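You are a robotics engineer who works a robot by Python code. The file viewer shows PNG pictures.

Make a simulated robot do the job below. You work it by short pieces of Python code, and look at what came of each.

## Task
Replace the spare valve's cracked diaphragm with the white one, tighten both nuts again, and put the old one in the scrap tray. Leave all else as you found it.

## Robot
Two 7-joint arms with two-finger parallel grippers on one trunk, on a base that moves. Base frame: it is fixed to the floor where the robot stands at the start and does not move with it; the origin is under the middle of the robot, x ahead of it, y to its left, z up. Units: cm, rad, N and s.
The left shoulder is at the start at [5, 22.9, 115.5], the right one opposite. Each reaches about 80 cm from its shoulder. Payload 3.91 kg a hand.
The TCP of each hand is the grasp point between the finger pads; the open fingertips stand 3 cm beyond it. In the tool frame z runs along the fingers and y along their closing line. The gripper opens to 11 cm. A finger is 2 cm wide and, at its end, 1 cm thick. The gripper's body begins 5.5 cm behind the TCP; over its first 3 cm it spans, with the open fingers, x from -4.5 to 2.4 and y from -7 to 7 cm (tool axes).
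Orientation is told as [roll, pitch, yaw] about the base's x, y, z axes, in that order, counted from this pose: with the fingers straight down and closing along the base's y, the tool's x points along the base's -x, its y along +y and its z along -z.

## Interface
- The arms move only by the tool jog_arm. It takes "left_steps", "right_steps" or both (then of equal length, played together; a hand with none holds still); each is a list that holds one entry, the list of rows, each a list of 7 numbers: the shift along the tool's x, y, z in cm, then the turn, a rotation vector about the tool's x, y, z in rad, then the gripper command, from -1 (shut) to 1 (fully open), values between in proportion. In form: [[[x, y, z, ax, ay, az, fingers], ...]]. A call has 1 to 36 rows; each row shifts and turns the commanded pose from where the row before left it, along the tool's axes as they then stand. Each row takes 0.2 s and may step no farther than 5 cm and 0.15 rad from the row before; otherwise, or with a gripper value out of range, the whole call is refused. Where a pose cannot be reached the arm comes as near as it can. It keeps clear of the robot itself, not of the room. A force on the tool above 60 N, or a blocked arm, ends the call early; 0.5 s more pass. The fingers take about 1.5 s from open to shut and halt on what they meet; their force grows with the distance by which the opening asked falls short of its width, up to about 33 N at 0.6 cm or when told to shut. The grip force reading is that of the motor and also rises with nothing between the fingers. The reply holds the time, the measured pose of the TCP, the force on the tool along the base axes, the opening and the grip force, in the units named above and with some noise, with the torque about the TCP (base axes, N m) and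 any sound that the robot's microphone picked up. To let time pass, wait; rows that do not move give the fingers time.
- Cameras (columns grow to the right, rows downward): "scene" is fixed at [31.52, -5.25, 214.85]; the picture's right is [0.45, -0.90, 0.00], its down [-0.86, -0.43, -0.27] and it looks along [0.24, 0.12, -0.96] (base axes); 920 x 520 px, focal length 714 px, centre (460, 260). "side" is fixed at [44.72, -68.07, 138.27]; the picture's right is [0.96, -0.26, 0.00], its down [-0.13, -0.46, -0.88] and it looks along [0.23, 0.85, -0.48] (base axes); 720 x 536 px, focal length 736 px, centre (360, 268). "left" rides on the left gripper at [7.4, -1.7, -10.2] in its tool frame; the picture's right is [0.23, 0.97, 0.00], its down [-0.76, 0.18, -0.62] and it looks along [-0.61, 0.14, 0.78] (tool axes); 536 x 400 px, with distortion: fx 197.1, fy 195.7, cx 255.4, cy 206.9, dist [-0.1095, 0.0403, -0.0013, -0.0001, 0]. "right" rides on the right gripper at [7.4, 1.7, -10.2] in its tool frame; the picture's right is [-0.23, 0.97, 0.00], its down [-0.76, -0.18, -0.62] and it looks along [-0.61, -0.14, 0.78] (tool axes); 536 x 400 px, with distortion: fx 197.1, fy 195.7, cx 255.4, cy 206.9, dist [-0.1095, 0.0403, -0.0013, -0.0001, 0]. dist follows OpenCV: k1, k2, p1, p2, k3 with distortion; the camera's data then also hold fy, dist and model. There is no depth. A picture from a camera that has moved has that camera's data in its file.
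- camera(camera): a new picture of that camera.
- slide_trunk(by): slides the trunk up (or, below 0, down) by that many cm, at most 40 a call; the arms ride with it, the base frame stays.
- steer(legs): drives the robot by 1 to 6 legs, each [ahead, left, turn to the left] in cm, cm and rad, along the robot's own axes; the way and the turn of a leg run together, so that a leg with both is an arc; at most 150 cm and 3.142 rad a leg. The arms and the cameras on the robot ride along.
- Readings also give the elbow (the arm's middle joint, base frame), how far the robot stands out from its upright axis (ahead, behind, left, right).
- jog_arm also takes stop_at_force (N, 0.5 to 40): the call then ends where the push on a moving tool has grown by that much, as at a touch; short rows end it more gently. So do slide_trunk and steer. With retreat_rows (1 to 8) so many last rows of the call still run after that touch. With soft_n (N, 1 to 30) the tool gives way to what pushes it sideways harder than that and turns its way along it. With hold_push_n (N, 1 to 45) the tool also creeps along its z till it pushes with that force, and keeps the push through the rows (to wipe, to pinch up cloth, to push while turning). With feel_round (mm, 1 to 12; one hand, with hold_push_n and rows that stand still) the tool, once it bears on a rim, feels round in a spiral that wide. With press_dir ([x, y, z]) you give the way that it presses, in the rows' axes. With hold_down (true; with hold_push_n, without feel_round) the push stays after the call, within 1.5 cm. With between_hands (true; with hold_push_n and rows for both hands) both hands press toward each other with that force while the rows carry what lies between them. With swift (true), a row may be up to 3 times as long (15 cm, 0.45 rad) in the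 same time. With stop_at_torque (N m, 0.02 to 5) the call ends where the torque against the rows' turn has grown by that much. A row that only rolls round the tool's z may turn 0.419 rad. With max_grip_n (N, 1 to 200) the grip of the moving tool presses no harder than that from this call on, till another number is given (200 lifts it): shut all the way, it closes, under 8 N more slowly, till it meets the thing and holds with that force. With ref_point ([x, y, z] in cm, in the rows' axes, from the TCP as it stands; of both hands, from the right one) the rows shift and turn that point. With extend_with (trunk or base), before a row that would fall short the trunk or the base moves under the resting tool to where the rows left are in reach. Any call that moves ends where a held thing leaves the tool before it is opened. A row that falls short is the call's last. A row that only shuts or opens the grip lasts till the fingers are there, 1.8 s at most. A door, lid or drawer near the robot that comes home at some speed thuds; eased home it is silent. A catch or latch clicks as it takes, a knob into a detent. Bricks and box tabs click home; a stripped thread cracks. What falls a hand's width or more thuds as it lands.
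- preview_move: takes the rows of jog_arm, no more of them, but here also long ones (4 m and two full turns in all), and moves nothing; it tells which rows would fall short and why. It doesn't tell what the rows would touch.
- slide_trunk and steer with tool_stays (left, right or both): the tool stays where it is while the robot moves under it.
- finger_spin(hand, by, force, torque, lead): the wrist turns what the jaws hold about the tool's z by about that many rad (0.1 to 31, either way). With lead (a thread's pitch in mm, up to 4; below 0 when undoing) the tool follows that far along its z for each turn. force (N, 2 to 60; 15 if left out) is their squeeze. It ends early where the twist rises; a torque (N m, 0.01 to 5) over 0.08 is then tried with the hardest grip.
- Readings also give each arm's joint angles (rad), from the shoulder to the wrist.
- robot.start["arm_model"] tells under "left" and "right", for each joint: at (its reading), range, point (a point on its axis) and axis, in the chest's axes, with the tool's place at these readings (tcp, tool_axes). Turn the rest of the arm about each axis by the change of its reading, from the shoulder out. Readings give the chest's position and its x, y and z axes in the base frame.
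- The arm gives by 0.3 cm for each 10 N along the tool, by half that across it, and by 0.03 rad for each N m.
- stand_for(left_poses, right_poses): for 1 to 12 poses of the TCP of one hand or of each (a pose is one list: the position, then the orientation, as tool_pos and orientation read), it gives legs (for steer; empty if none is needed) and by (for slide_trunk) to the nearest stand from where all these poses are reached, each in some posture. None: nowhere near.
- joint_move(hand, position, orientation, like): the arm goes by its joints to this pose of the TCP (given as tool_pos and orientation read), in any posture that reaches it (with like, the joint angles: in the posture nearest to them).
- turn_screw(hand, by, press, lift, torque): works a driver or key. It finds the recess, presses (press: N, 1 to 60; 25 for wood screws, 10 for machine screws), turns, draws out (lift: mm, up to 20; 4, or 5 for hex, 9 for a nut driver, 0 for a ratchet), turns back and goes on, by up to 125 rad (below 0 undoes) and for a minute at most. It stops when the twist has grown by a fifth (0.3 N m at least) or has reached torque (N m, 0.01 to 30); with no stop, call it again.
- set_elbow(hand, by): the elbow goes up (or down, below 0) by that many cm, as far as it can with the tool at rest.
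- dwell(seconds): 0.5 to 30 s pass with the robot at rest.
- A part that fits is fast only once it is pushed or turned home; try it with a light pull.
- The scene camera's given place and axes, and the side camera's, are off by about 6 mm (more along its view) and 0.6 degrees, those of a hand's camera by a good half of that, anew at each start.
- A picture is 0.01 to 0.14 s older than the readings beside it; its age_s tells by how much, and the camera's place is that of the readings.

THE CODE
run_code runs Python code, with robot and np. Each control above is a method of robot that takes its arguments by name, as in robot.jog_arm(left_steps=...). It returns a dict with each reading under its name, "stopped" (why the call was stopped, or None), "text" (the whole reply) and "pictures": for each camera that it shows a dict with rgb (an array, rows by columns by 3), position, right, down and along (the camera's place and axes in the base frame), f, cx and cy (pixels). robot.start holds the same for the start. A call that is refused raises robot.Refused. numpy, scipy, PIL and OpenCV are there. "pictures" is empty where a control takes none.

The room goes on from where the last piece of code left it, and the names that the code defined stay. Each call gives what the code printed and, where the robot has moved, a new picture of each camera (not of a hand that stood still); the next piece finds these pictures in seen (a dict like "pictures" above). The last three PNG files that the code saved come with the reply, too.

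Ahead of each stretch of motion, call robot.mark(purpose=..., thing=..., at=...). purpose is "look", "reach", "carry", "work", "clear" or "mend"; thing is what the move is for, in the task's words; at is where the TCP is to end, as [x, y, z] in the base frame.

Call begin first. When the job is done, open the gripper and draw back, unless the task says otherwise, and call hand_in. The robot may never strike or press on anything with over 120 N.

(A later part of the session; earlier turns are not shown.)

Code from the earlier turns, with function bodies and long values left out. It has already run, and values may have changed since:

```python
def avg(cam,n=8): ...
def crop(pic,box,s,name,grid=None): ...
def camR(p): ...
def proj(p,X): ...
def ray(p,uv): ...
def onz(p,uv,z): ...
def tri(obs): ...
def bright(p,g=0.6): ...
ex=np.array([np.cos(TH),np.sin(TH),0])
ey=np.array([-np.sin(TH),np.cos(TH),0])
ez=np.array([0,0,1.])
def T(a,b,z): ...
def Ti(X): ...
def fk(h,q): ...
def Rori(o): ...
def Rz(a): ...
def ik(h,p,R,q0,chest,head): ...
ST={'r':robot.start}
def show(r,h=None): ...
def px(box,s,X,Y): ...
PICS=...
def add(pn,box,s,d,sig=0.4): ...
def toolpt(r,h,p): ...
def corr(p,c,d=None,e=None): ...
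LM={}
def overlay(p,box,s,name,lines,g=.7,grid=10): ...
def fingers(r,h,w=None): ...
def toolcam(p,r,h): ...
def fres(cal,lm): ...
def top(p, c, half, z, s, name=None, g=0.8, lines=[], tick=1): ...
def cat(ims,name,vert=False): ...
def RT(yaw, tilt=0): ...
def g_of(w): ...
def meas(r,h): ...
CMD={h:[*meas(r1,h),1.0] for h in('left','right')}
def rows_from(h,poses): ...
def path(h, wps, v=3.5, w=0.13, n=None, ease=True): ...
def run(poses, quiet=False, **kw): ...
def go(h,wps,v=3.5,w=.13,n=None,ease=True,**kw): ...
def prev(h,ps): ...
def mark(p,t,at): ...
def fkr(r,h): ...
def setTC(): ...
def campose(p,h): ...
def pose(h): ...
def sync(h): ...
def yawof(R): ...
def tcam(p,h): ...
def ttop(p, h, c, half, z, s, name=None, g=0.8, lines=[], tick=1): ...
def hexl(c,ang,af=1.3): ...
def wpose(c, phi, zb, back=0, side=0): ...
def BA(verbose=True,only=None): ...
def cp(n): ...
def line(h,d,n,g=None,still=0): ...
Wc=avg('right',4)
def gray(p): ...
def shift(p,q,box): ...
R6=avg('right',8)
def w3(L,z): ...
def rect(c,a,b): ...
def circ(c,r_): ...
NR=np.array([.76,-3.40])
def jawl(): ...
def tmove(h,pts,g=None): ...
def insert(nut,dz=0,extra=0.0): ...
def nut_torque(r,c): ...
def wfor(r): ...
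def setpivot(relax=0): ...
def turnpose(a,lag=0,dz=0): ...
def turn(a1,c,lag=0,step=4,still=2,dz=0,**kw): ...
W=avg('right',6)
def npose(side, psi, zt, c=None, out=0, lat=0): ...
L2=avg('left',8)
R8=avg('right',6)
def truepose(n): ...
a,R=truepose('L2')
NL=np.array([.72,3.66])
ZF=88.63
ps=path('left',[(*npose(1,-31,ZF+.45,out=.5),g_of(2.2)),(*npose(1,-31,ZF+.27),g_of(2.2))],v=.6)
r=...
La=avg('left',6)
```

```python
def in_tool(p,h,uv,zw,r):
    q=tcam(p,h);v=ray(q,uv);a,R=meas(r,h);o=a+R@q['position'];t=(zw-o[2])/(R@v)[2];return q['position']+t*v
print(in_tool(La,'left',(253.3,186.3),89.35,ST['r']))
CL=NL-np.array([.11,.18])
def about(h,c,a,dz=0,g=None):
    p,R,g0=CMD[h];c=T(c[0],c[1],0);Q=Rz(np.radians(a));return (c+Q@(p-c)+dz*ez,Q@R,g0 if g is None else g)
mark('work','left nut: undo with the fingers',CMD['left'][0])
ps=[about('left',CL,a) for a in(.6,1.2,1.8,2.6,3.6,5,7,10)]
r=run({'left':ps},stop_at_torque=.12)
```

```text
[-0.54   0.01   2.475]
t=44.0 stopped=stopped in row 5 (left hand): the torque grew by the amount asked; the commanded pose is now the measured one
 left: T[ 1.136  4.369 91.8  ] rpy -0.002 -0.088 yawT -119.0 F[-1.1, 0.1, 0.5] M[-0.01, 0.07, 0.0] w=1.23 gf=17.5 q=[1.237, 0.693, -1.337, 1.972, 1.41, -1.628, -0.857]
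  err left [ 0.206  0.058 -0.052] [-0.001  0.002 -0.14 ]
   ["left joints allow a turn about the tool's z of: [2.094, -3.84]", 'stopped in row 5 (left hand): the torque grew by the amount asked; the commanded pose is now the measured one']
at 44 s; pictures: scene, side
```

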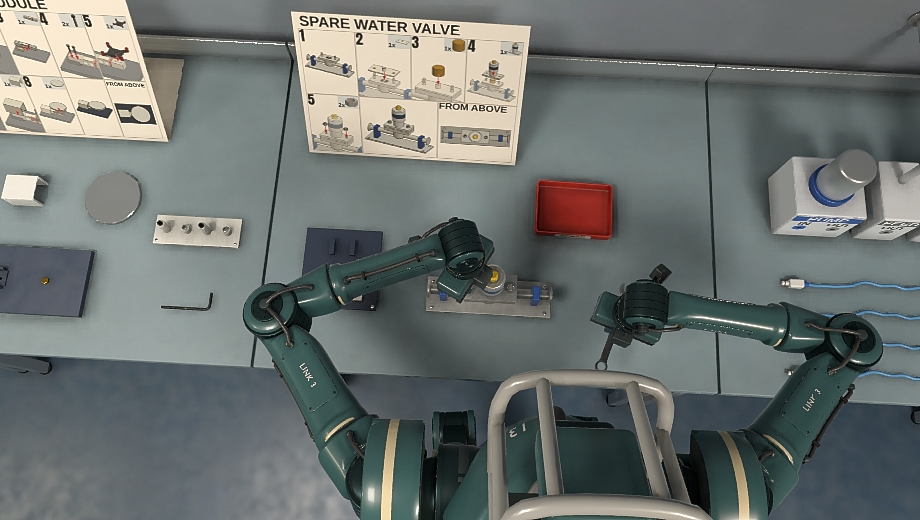

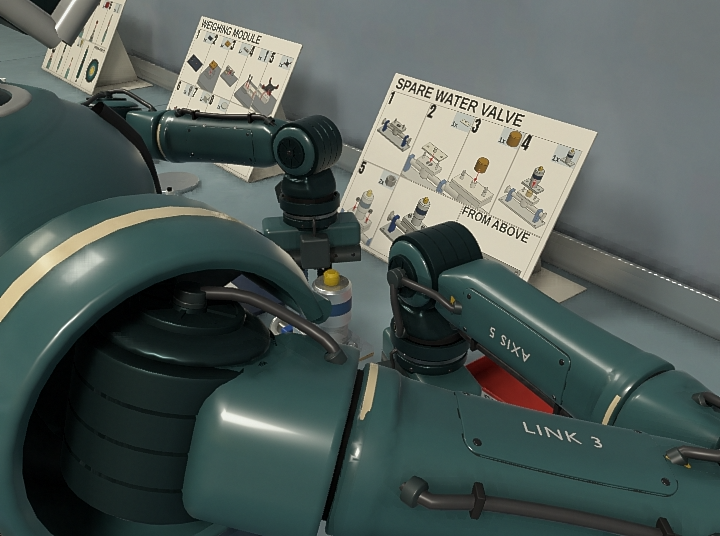

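```python
CMD['left'][1]=RT(-119,-5);CMD['left'][2]=-1
for a in(2,2,3):
    ps=[about('left',NL,a/2),about('left',NL,a)];r=run({'left':ps+[ps[-1]]*2})
    if abs(r['left_torque'][2])>.35: break
Lb=avg('left',6);cat([ttop(W_,'left',(-.3,0),(1.8,1.8),2.55,200,tick=.5,g=.7) for W_ in(La,Lb)],'a.png')
```

```text
t=45.3 stopped=None
 left: T[ 1.118  4.377 91.8  ] rpy -0.003 -0.088 yawT -117.0 F[-0.5, -0.5, 0.7] M[0.03, 0.05, -0.04] w=1.22 gf=33.1 q=[1.236, 0.695, -1.335, 1.976, 1.407, -1.628, -0.824]
  err left [ 0.007 -0.006  0.   ] [-0.001  0.003 -0.   ]
   ["left joints allow a turn about the tool's z of: [2.094, -3.84]"]
t=46.2 stopped=None
 left: T[ 1.1    4.385 91.8  ] rpy -0.002 -0.087 yawT -114.8 F[2.0, 0.8, -0.8] M[0.0, -0.03, -0.06] w=1.22 gf=32.8 q=[1.232, 0.696, -1.332, 1.981, 1.403, -1.627, -0.784]
  err left [ 0.014 -0.011  0.   ] [0.    0.002 0.004]
   ["left joints allow a turn about the tool's z of: [2.094, -3.84]"]
t=47.1 stopped=None
 left: T[ 1.025  4.363 91.84 ] rpy 0.000 -0.087 yawT -112.0 F[0.9, -2.5, -0.8] M[-0.02, -0.05, -0.03] w=1.22 gf=32.7 q=[1.229, 0.7, -1.328, 1.984, 1.398, -1.625, -0.731]
  err left [-0.022 -0.051  0.04 ] [0.    0.    0.001]
   ["left joints allow a turn about the tool's z of: [2.269, -3.84]"]
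at 47 s; pictures: scene, left, side, a.png
```

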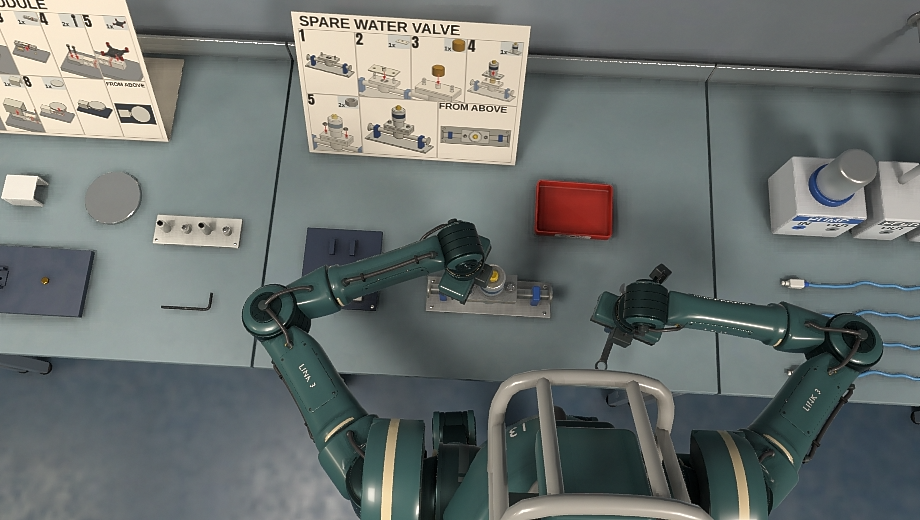

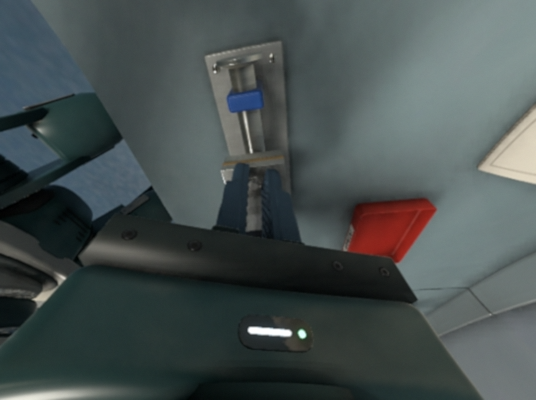

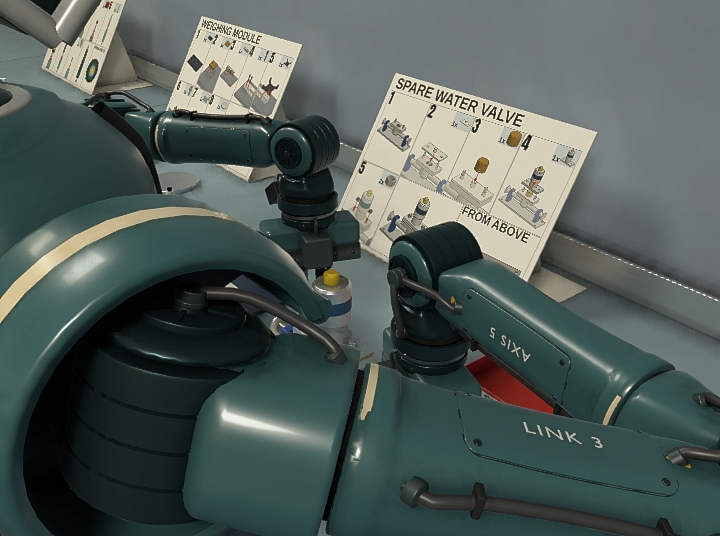

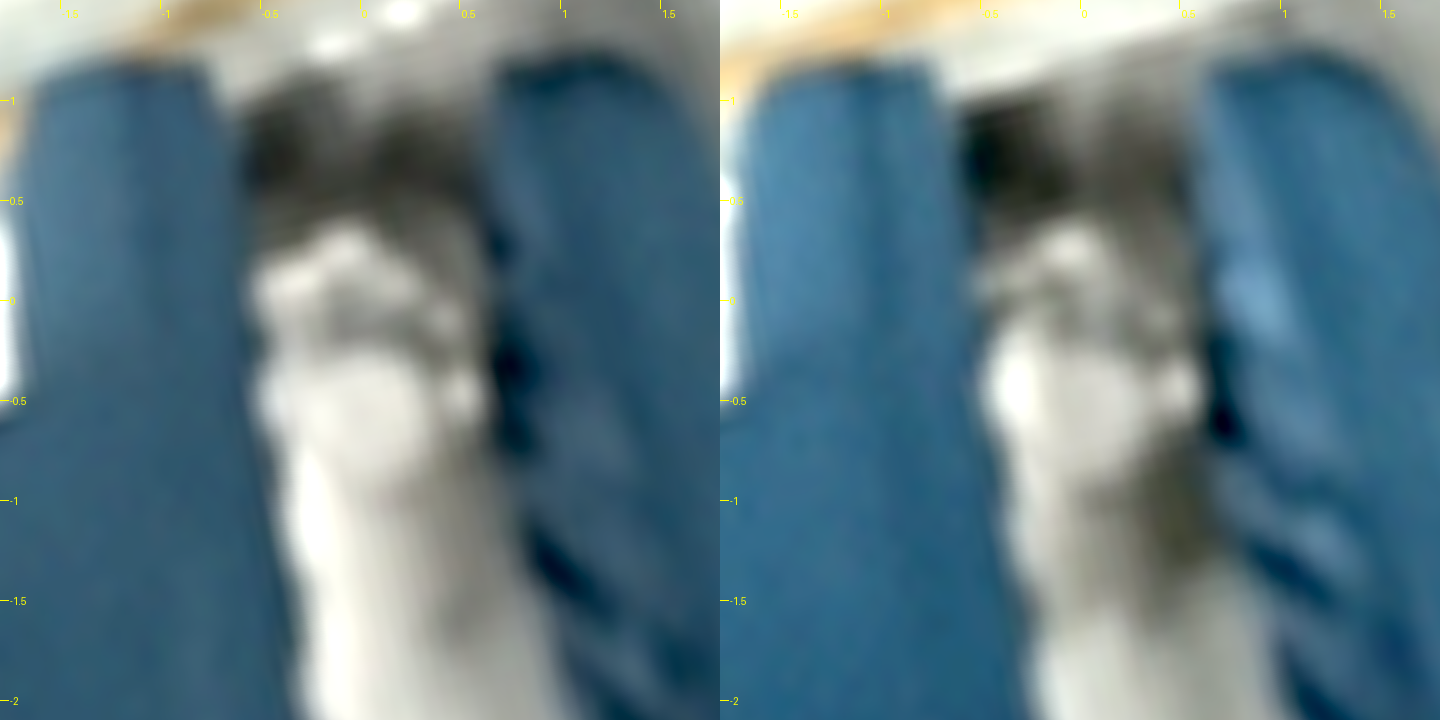

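```python
p,R=npose(1,-22,88.82);print('offset in tool',R.T@(CMD['left'][0]-p))
GC=g_of(.85);GO=g_of(2.15)
SP=dict(side=1,c=NL.copy(),z=88.82,out=.08)
def sp(psi,dz=0,g=GC): return (*npose(SP['side'],psi,SP['z']+dz,SP['c'],SP['out']),g)
def brief(r,tag=''):
    p,R=meas(r,'left');F=np.array(r['left_force']);e=Ti(p)-Ti(CMD['left'][0])
    print(tag,f"t={r['t']} psi={yawof(R)+90:.1f} F=({F@ex:.1f},{F@ey:.1f},{F[2]:.1f}) Mz={r['left_torque'][2]} w={r['left_grip_width']} gf={r['left_grip_force']} z={p[2]:.2f} e={e.round(2)} wr={r['right_grip_width']}",r['stopped'] or '',*[l for l in r['text'].split('\n') if 'heard' in l])
ps=[sp(a,.02*(a+22)/52) for a in np.linspace(-22,30,8)[1:]]
r=run({'left':ps+[ps[-1]]*2},quiet=True);brief(r)
Lc=avg('left',6);crop(bright(Lc,.6),(205,135,315,245),10,'a.png',10)
```

```text
offset in tool [ 0.139  0.02  -0.04 ]
 t=49.0 psi=30.4 F=(2.8,1.3,-0.4) Mz=0.03 w=1.22 gf=20.5 z=91.88 e=[0.13 0.09 0.09] wr=1.25
at 49 s; pictures: scene, left, side, a.png
```

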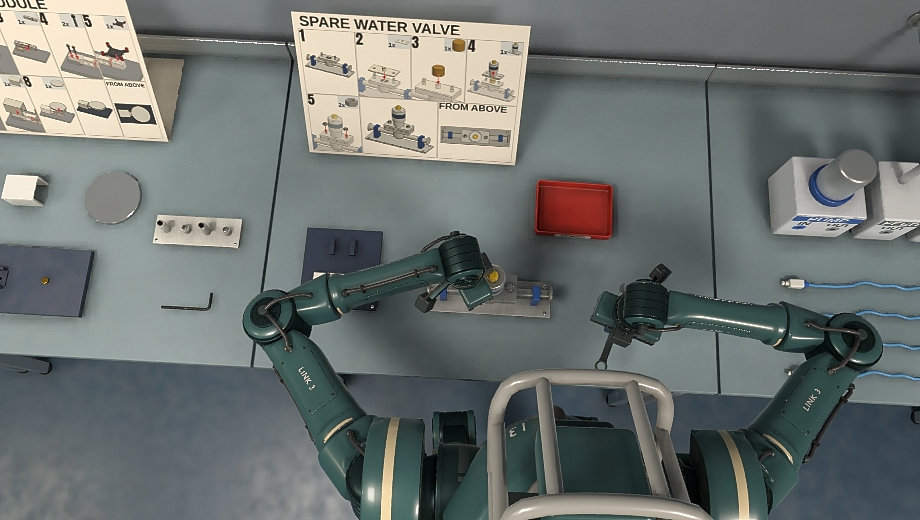

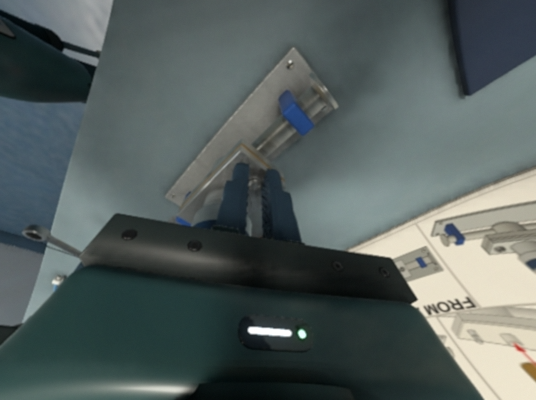

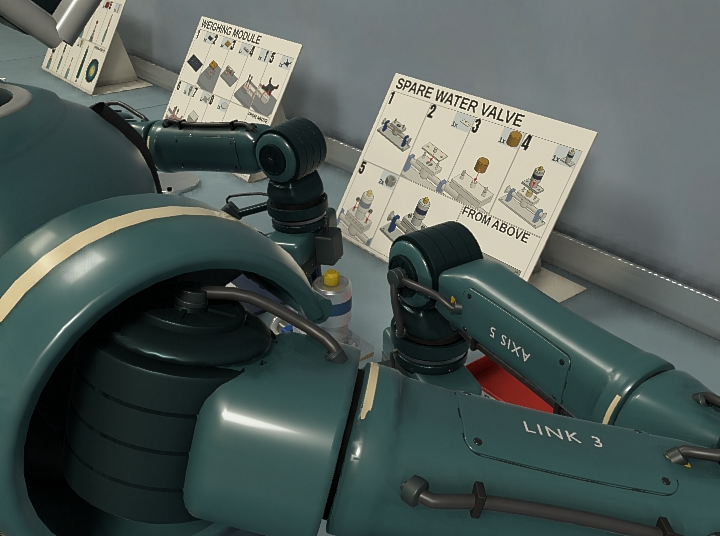

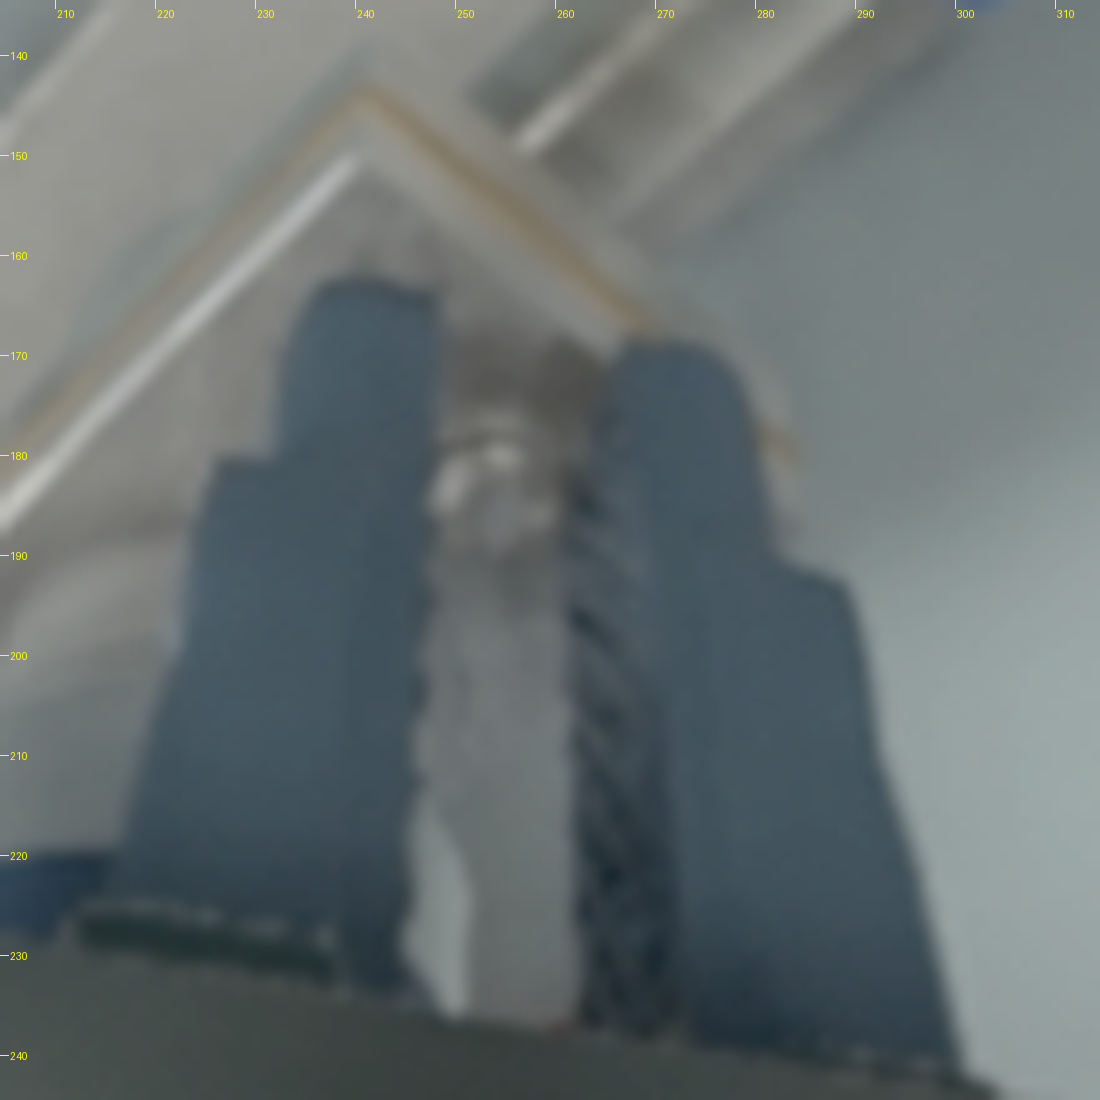

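```python
LEAD=.125/6
SP['z']+=.02;SP['n']=1
def stroke(d=1,pull=0.,swift=True,lead=LEAD,gc=None,still=2,**kw):
    # d=+1 undo, -1 do up; starts and ends at psi=30*d, shut
    gc=GC if gc is None else gc
    p,R,_=CMD['left'];n=4 if swift else 8
    ps=[(p,R,GO)]+[sp(a,0,GO) for a in np.linspace(30*d,-30*d,n+1)[1:]]
    ps+=[ps[-1],sp(-30*d,0,gc)]
    ps+=[sp(a,(d*lead+pull)*(i+1)/n,gc) for i,a in enumerate(np.linspace(-30*d,30*d,n+1)[1:])]
    ps+=[ps[-1]]*still
    r=run({'left':ps},quiet=True,**({'swift':True} if swift else {}),**kw)
    SP['z']+=d*lead;SP['n']+=d;brief(r,f"n={SP['n']}");return r
for i in range(3):
    r=stroke(1,.15)
    if r['stopped']: break
Ld=avg('left',6);crop(bright(Ld,.6),(205,135,315,245),10,'a.png',10)
```

```text
n=2 t=52.2 psi=30.5 F=(5.8,2.1,-2.1) Mz=0.05 w=1.22 gf=20.4 z=91.93 e=[ 0.19 -0.02 -0.03] wr=1.25 
n=3 t=55.8 psi=30.2 F=(6.1,-1.8,-2.6) Mz=0.03 w=1.22 gf=21.6 z=91.93 e=[ 0.2  -0.03 -0.05] wr=1.25 
n=4 t=59.5 psi=30.3 F=(6.6,0.3,-0.9) Mz=-0.01 w=1.23 gf=17.5 z=91.93 e=[ 0.23 -0.08 -0.07] wr=1.25
at 59 s; pictures: scene, side, a.png
```

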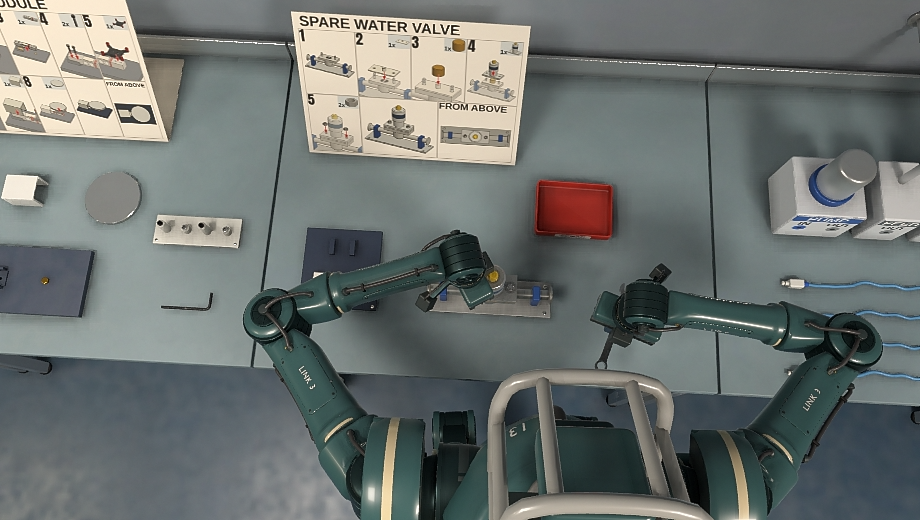

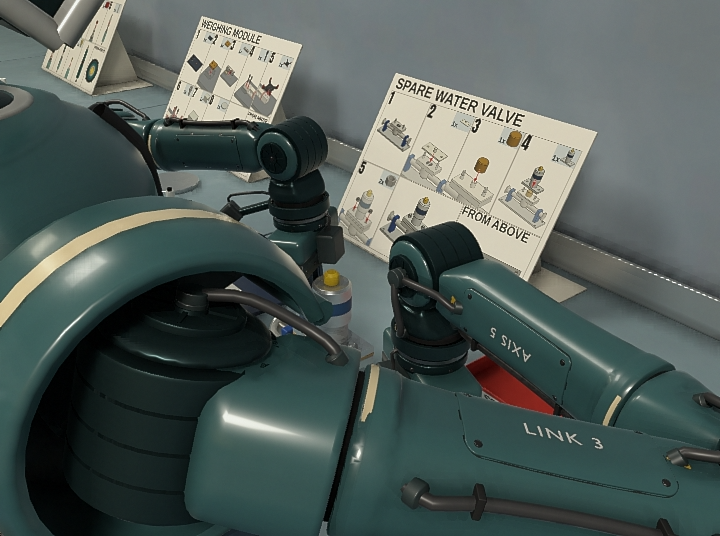

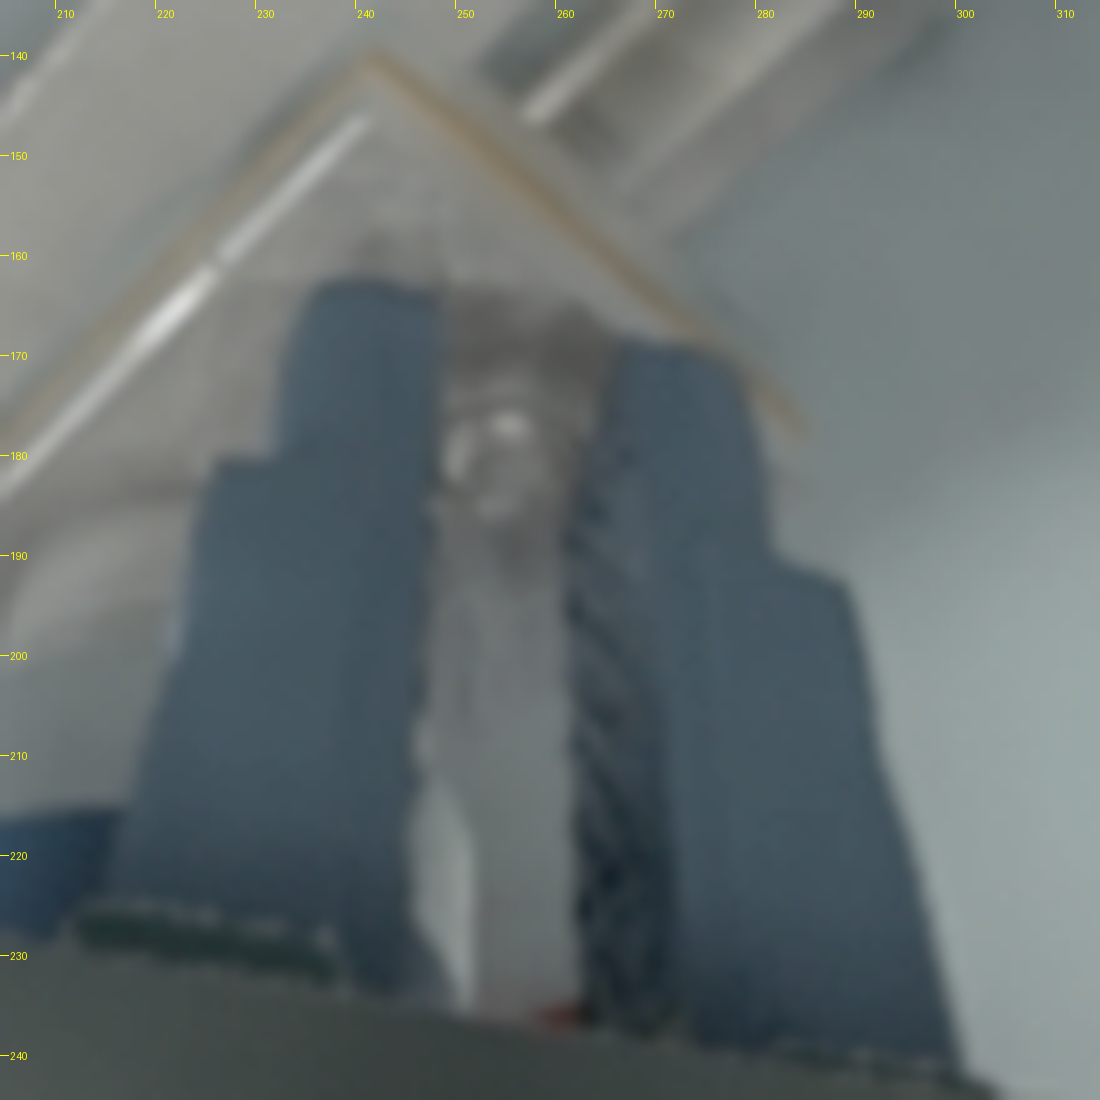

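```python
SP['c']=SP['c']+np.array([.11,0]);SP['out']=.18
def undo(k,pull=.25):
    for i in range(k):
        r=stroke(1,pull,still=3)
        if r['stopped'] or r['left_force'][2]>-1.5 or r['left_grip_width']<1.1: return r
    return r
r=undo(6)
Le=avg('left',6);crop(bright(Le,.6),(205,135,315,245),10,'a.png',10)
```

```text
n=5 t=63.2 psi=30.3 F=(-0.4,3.2,-4.7) Mz=0.03 w=1.22 gf=19.8 z=91.96 e=[ 0.01  0.16 -0.17] wr=1.25 
n=6 t=67.0 psi=30.1 F=(-1.5,-0.7,-8.3) Mz=0.0 w=1.22 gf=19.8 z=91.95 e=[ 0.05  0.12 -0.2 ] wr=1.25 
n=7 t=70.8 psi=30.3 F=(1.7,2.2,-9.0) Mz=0.04 w=1.23 gf=17.1 z=91.97 e=[ 0.1  -0.07 -0.2 ] wr=1.25 
n=8 t=74.6 psi=30.6 F=(3.7,1.7,-4.0) Mz=0.02 w=1.22 gf=19.9 z=92.00 e=[ 0.09 -0.07 -0.19] wr=1.25 
n=9 t=78.5 psi=30.4 F=(5.8,-1.9,-9.1) Mz=-0.04 w=1.23 gf=20.1 z=91.98 e=[ 0.09 -0.1  -0.23] wr=1.25 
n=10 t=82.7 psi=30.3 F=(2.4,2.9,-5.3) Mz=-0.04 w=1.22 gf=22.5 z=92.14 e=[ 0.16 -0.2  -0.09] wr=1.25
at 83 s; pictures: scene, side, a.png
```

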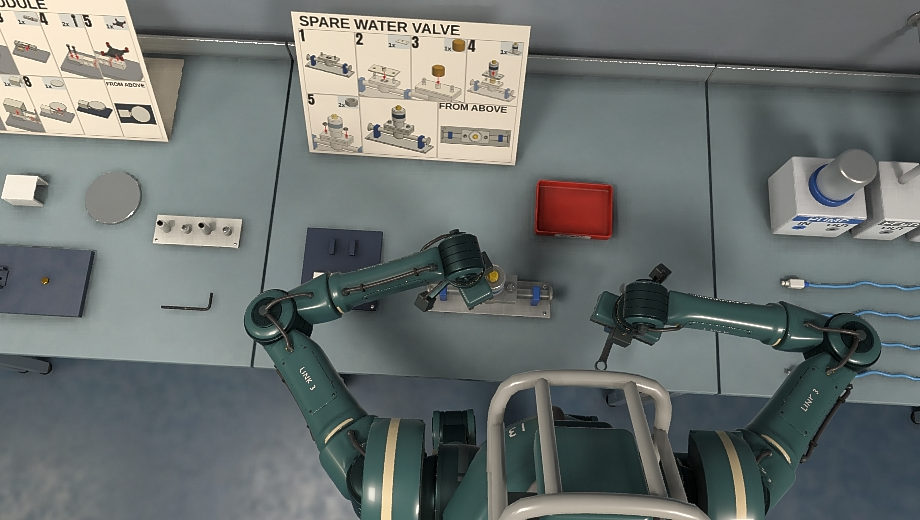

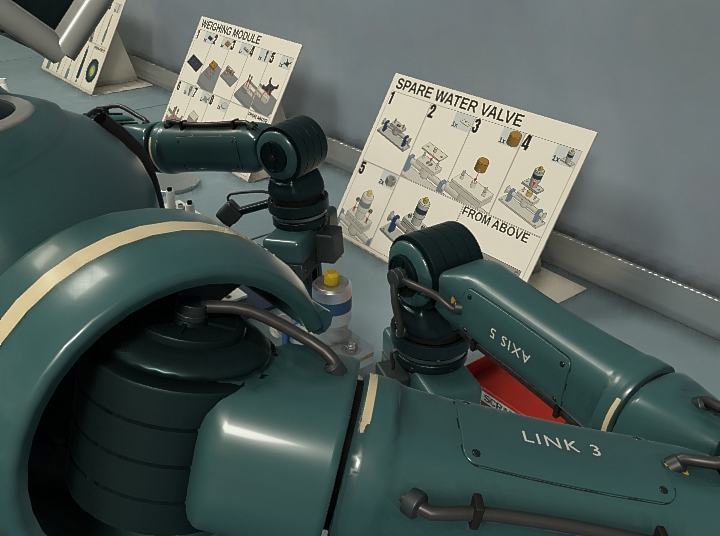

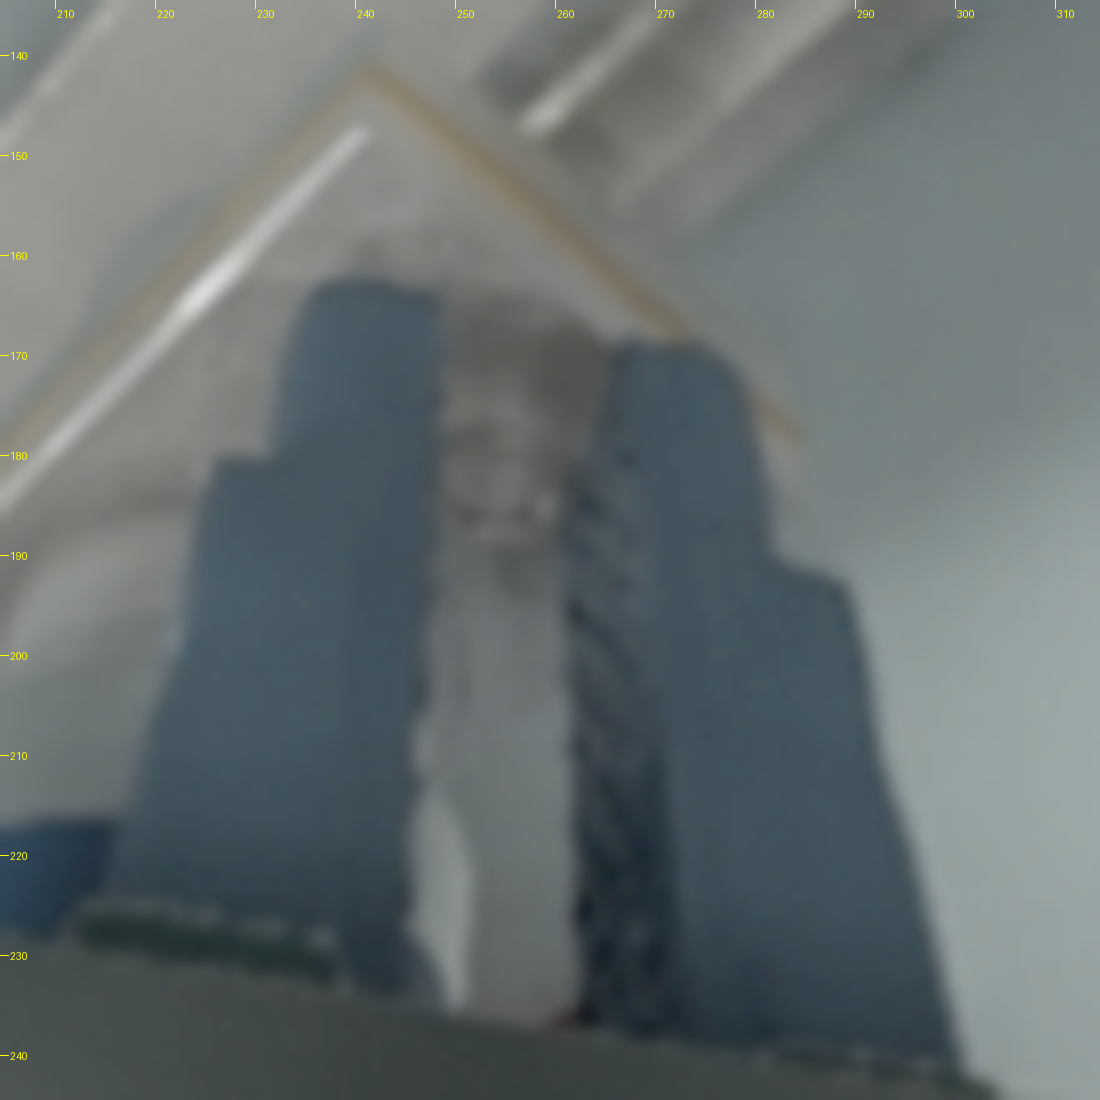

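```python
def trim(r,k=.006):
    F=np.array(r['left_force']);SP['c']=SP['c']+np.clip(k*np.array([F@ex,F@ey]),-.05,.05)
def undo(k,pull=.25):
    for i in range(k):
        r=stroke(1,pull,still=3)
        if r['stopped'] or r['left_force'][2]>-1.5 or r['left_grip_width']<1.1: return r
        trim(r)
    return r
r=undo(12);print(SP,r['chest position'],r['robot x, y, heading'])
Lf=avg('left',6);crop(bright(Lf,.6),(205,135,315,245),10,'a.png',10)
```

```text
n=11 t=86.7 psi=30.2 F=(3.4,5.7,-4.0) Mz=0.0 w=1.22 gf=20.1 z=92.15 e=[ 0.17 -0.21 -0.1 ] wr=1.25 
n=12 t=90.5 psi=30.6 F=(4.5,3.2,-4.4) Mz=0.02 w=1.22 gf=19.6 z=92.01 e=[ 0.18 -0.17 -0.26] wr=1.25 
n=13 t=94.7 psi=30.3 F=(2.4,1.9,-7.0) Mz=0.05 w=1.22 gf=19.3 z=92.00 e=[ 0.18 -0.18 -0.29] wr=1.25 
n=14 t=98.5 psi=30.6 F=(4.1,0.9,-7.2) Mz=0.02 w=1.22 gf=22.2 z=92.00 e=[ 0.18 -0.36 -0.31] wr=1.25 
n=15 t=102.7 psi=29.8 F=(-1.4,2.9,-5.9) Mz=-0.02 w=1.23 gf=19.4 z=92.09 e=[ 0.02 -0.07 -0.24] wr=1.25 
n=16 t=106.5 psi=30.4 F=(3.8,0.1,-5.2) Mz=0.03 w=1.22 gf=19.6 z=92.16 e=[-0.01 -0.29 -0.19] wr=1.25 
n=17 t=110.3 psi=30.3 F=(1.1,1.7,-4.2) Mz=0.0 w=1.23 gf=20.2 z=92.13 e=[-0.03 -0.28 -0.25] wr=1.25 
n=18 t=114.1 psi=30.3 F=(2.0,3.6,-7.6) Mz=0.0 w=1.23 gf=19.5 z=92.09 e=[ 0.17 -0.35 -0.31] wr=1.25 
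n=19 t=117.9 psi=30.5 F=(3.5,2.4,-4.5) Mz=-0.01 w=1.23 gf=16.8 z=92.20 e=[ 0.14 -0.29 -0.22] wr=1.25 
n=20 t=121.7 psi=30.3 F=(4.5,1.4,-6.5) Mz=0.01 w=1.23 gf=19.2 z=92.06 e=[-0.02 -0.33 -0.38] wr=1.25 
n=21 t=125.9 psi=29.9 F=(1.6,2.1,-7.6) Mz=-0.01 w=1.23 gf=19.5 z=92.02 e=[-0.03 -0.31 -0.44] wr=1.25 
n=22 t=129.7 psi=29.9 F=(-0.5,3.5,-4.5) Mz=-0.01 w=1.23 gf=19.3 z=92.09 e=[-0.04 -0.34 -0.39] wr=1.25 
{'side': 1, 'c': array([1.004, 3.837]), 'z': 89.27749999999989, 'out': 0.18, 'n': 22} [29.52, -19.79, 114.63] [29.41, -19.82, 0.428]
at 130 s; pictures: scene, side, a.png
```

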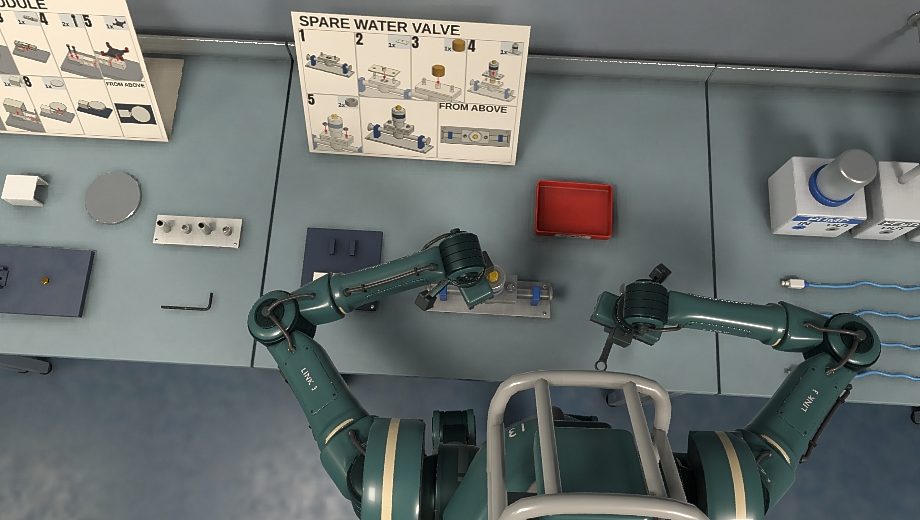

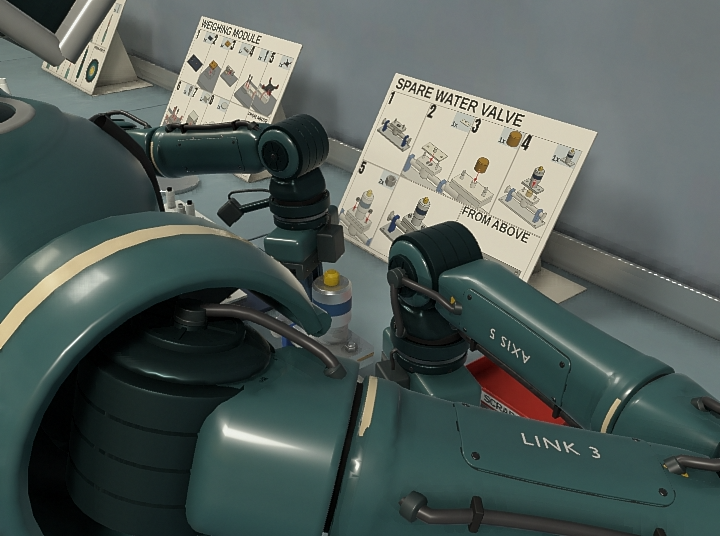

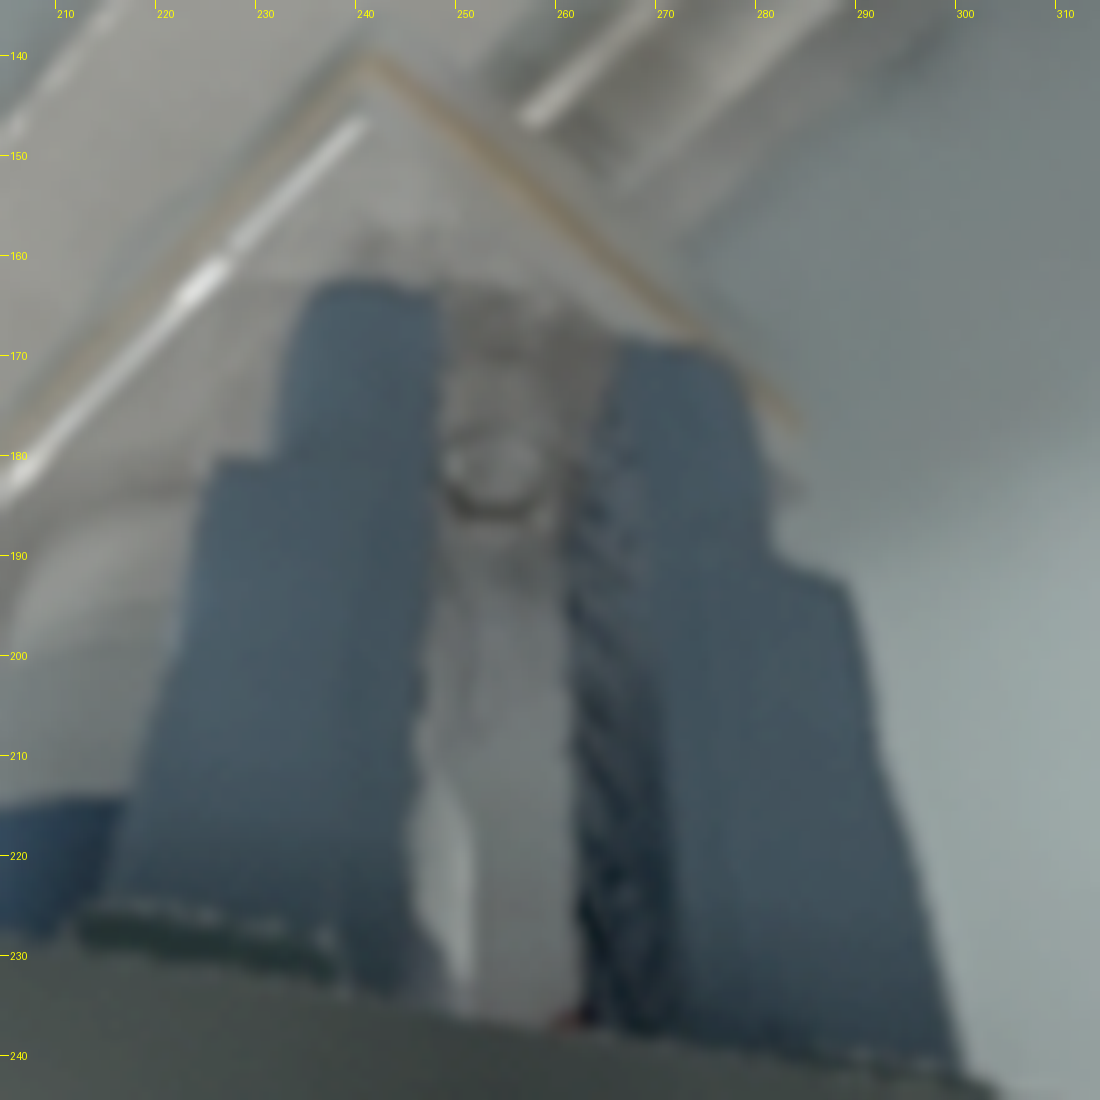

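```python
def trim(r,k=.006,depth=.18):
    F=np.array(r['left_force']);SP['c']=SP['c']+np.clip(k*np.array([F@ex,F@ey]),-.05,.05)
    p,R=meas(r,'left');N=NL if SP['side']>0 else NR
    x=(R.T@(T(N[0],N[1],p[2]-2.95)-p))[0]*SP['side'];SP['out']+=np.clip(.25*(x+.45),-.06,.06)
    zt=p[2]-2.952;SP['z']+=np.clip(.35*(ZF+SP['n']*LEAD+depth-zt),-.07,.07);SP['x']=round(float(x),2)
trim(r)
r=undo(10);print(SP)
Lf=avg('left',6);crop(bright(Lf,.6),(205,135,315,245),10,'a.png',10)
```

```text
n=23 t=133.5 psi=29.9 F=(0.8,4.3,-6.0) Mz=0.0 w=1.23 gf=19.8 z=92.27 e=[ 0.   -0.32 -0.28] wr=1.25 
n=24 t=137.3 psi=30.1 F=(2.4,2.9,-2.5) Mz=0.02 w=1.23 gf=19.5 z=92.26 e=[ 0.   -0.39 -0.3 ] wr=1.25 
n=25 t=141.2 psi=29.8 F=(0.0,5.8,-0.1) Mz=0.02 w=1.23 gf=19.8 z=92.45 e=[-0.05 -0.29 -0.13] wr=1.25 
{'side': 1, 'c': array([1.02 , 3.901]), 'z': np.float64(89.37622499999986), 'out': np.float64(0.24024984041568542), 'n': 25, 'x': -0.37}
at 141 s; pictures: scene, side, a.png
```

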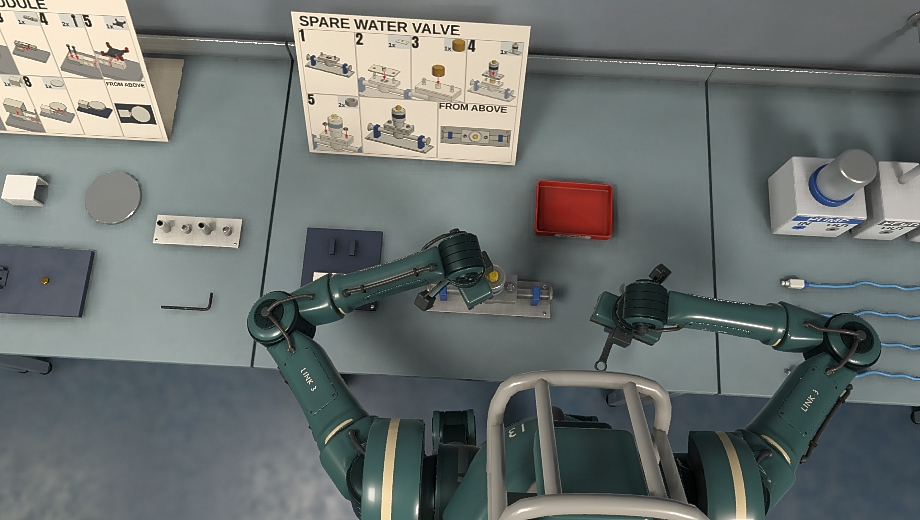

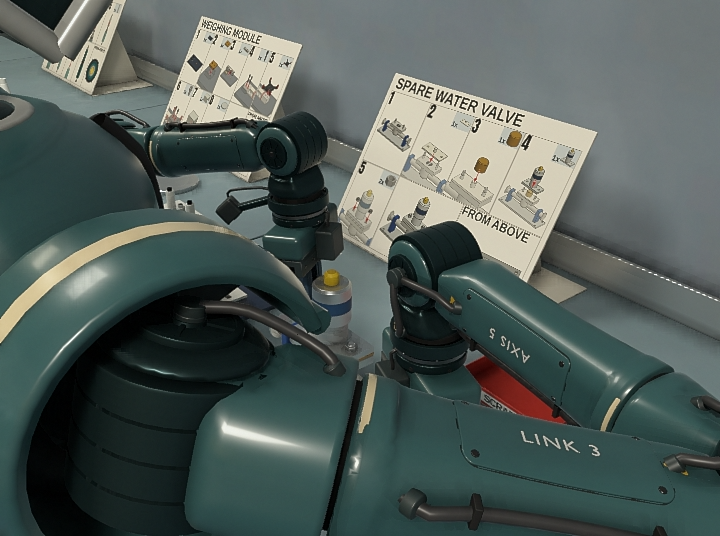

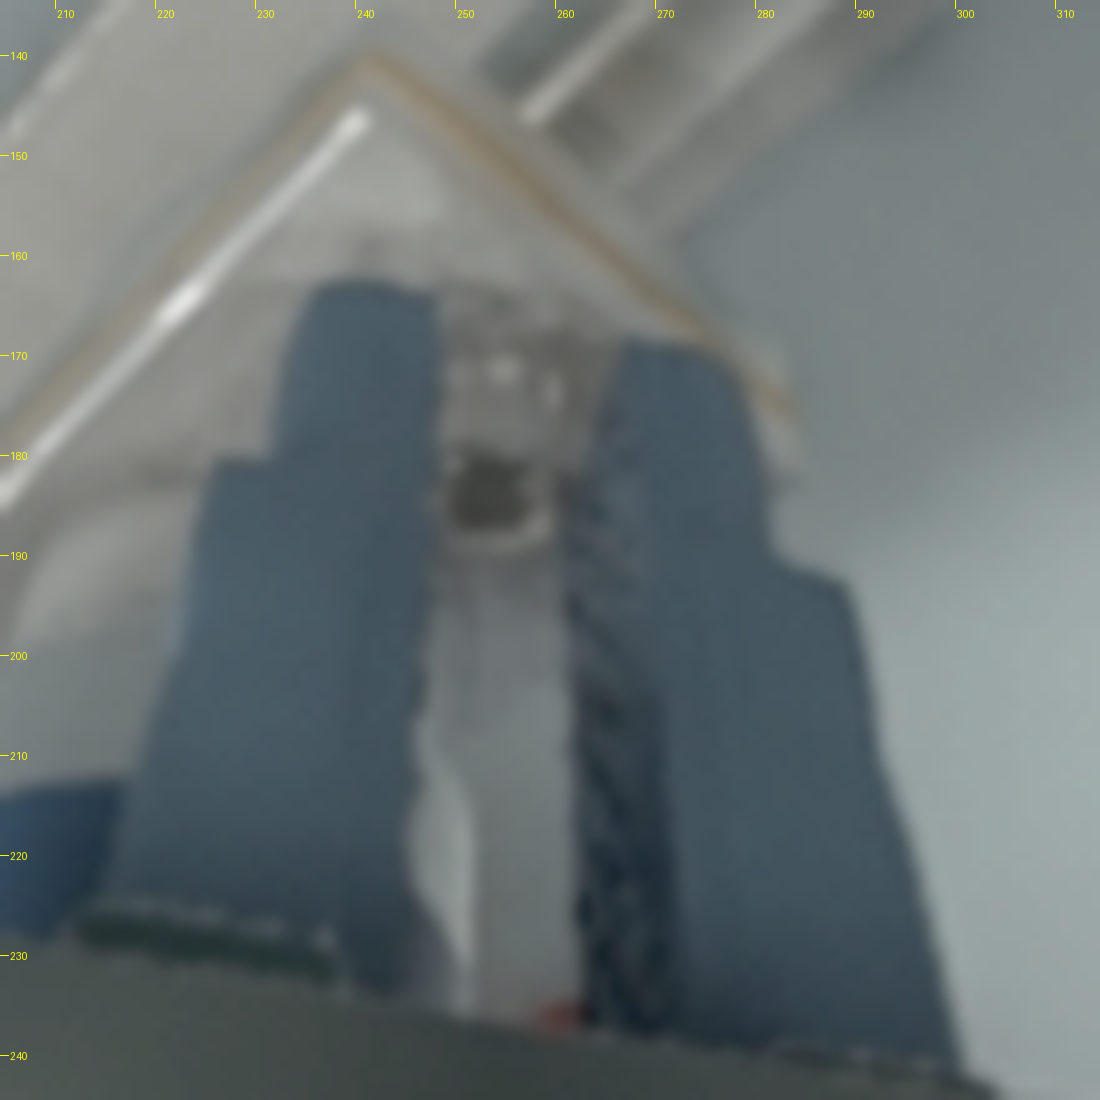

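```python
REF={'L':dict(pic=Lf,r=r,n=SP['n'])}
mark('carry','left nut to the bench',T(8.5,15,83.2))
ps=line('left',(0,.08,.25),2)+line('left',(0,.1,.9),3)[1:]
r=run({'left':ps+[ps[-1]]},stop_at_force=7)
Lg=avg('left',8);REF['L']['up']=Lg;REF['L']['rup']=r;crop(bright(Lg,.6),(205,135,315,245),10,'a.png',10)
```

```text
t=143.1 stopped=None
 left: T[ 0.635  4.118 93.35 ] rpy -0.003 -0.088 yawT -59.8 F[-0.5, 0.1, -0.4] M[-0.01, 0.02, -0.01] w=1.23 gf=19.2 q=[1.161, 0.682, -1.185, 2.063, 1.325, -1.731, 0.218]
  err left [ 0.075 -0.679 -0.128] [-0.003  0.001  0.003]
   ["left joints allow a turn about the tool's z of: [3.142, -2.793]"]
at 143 s; pictures: scene, left, side, a.png
```

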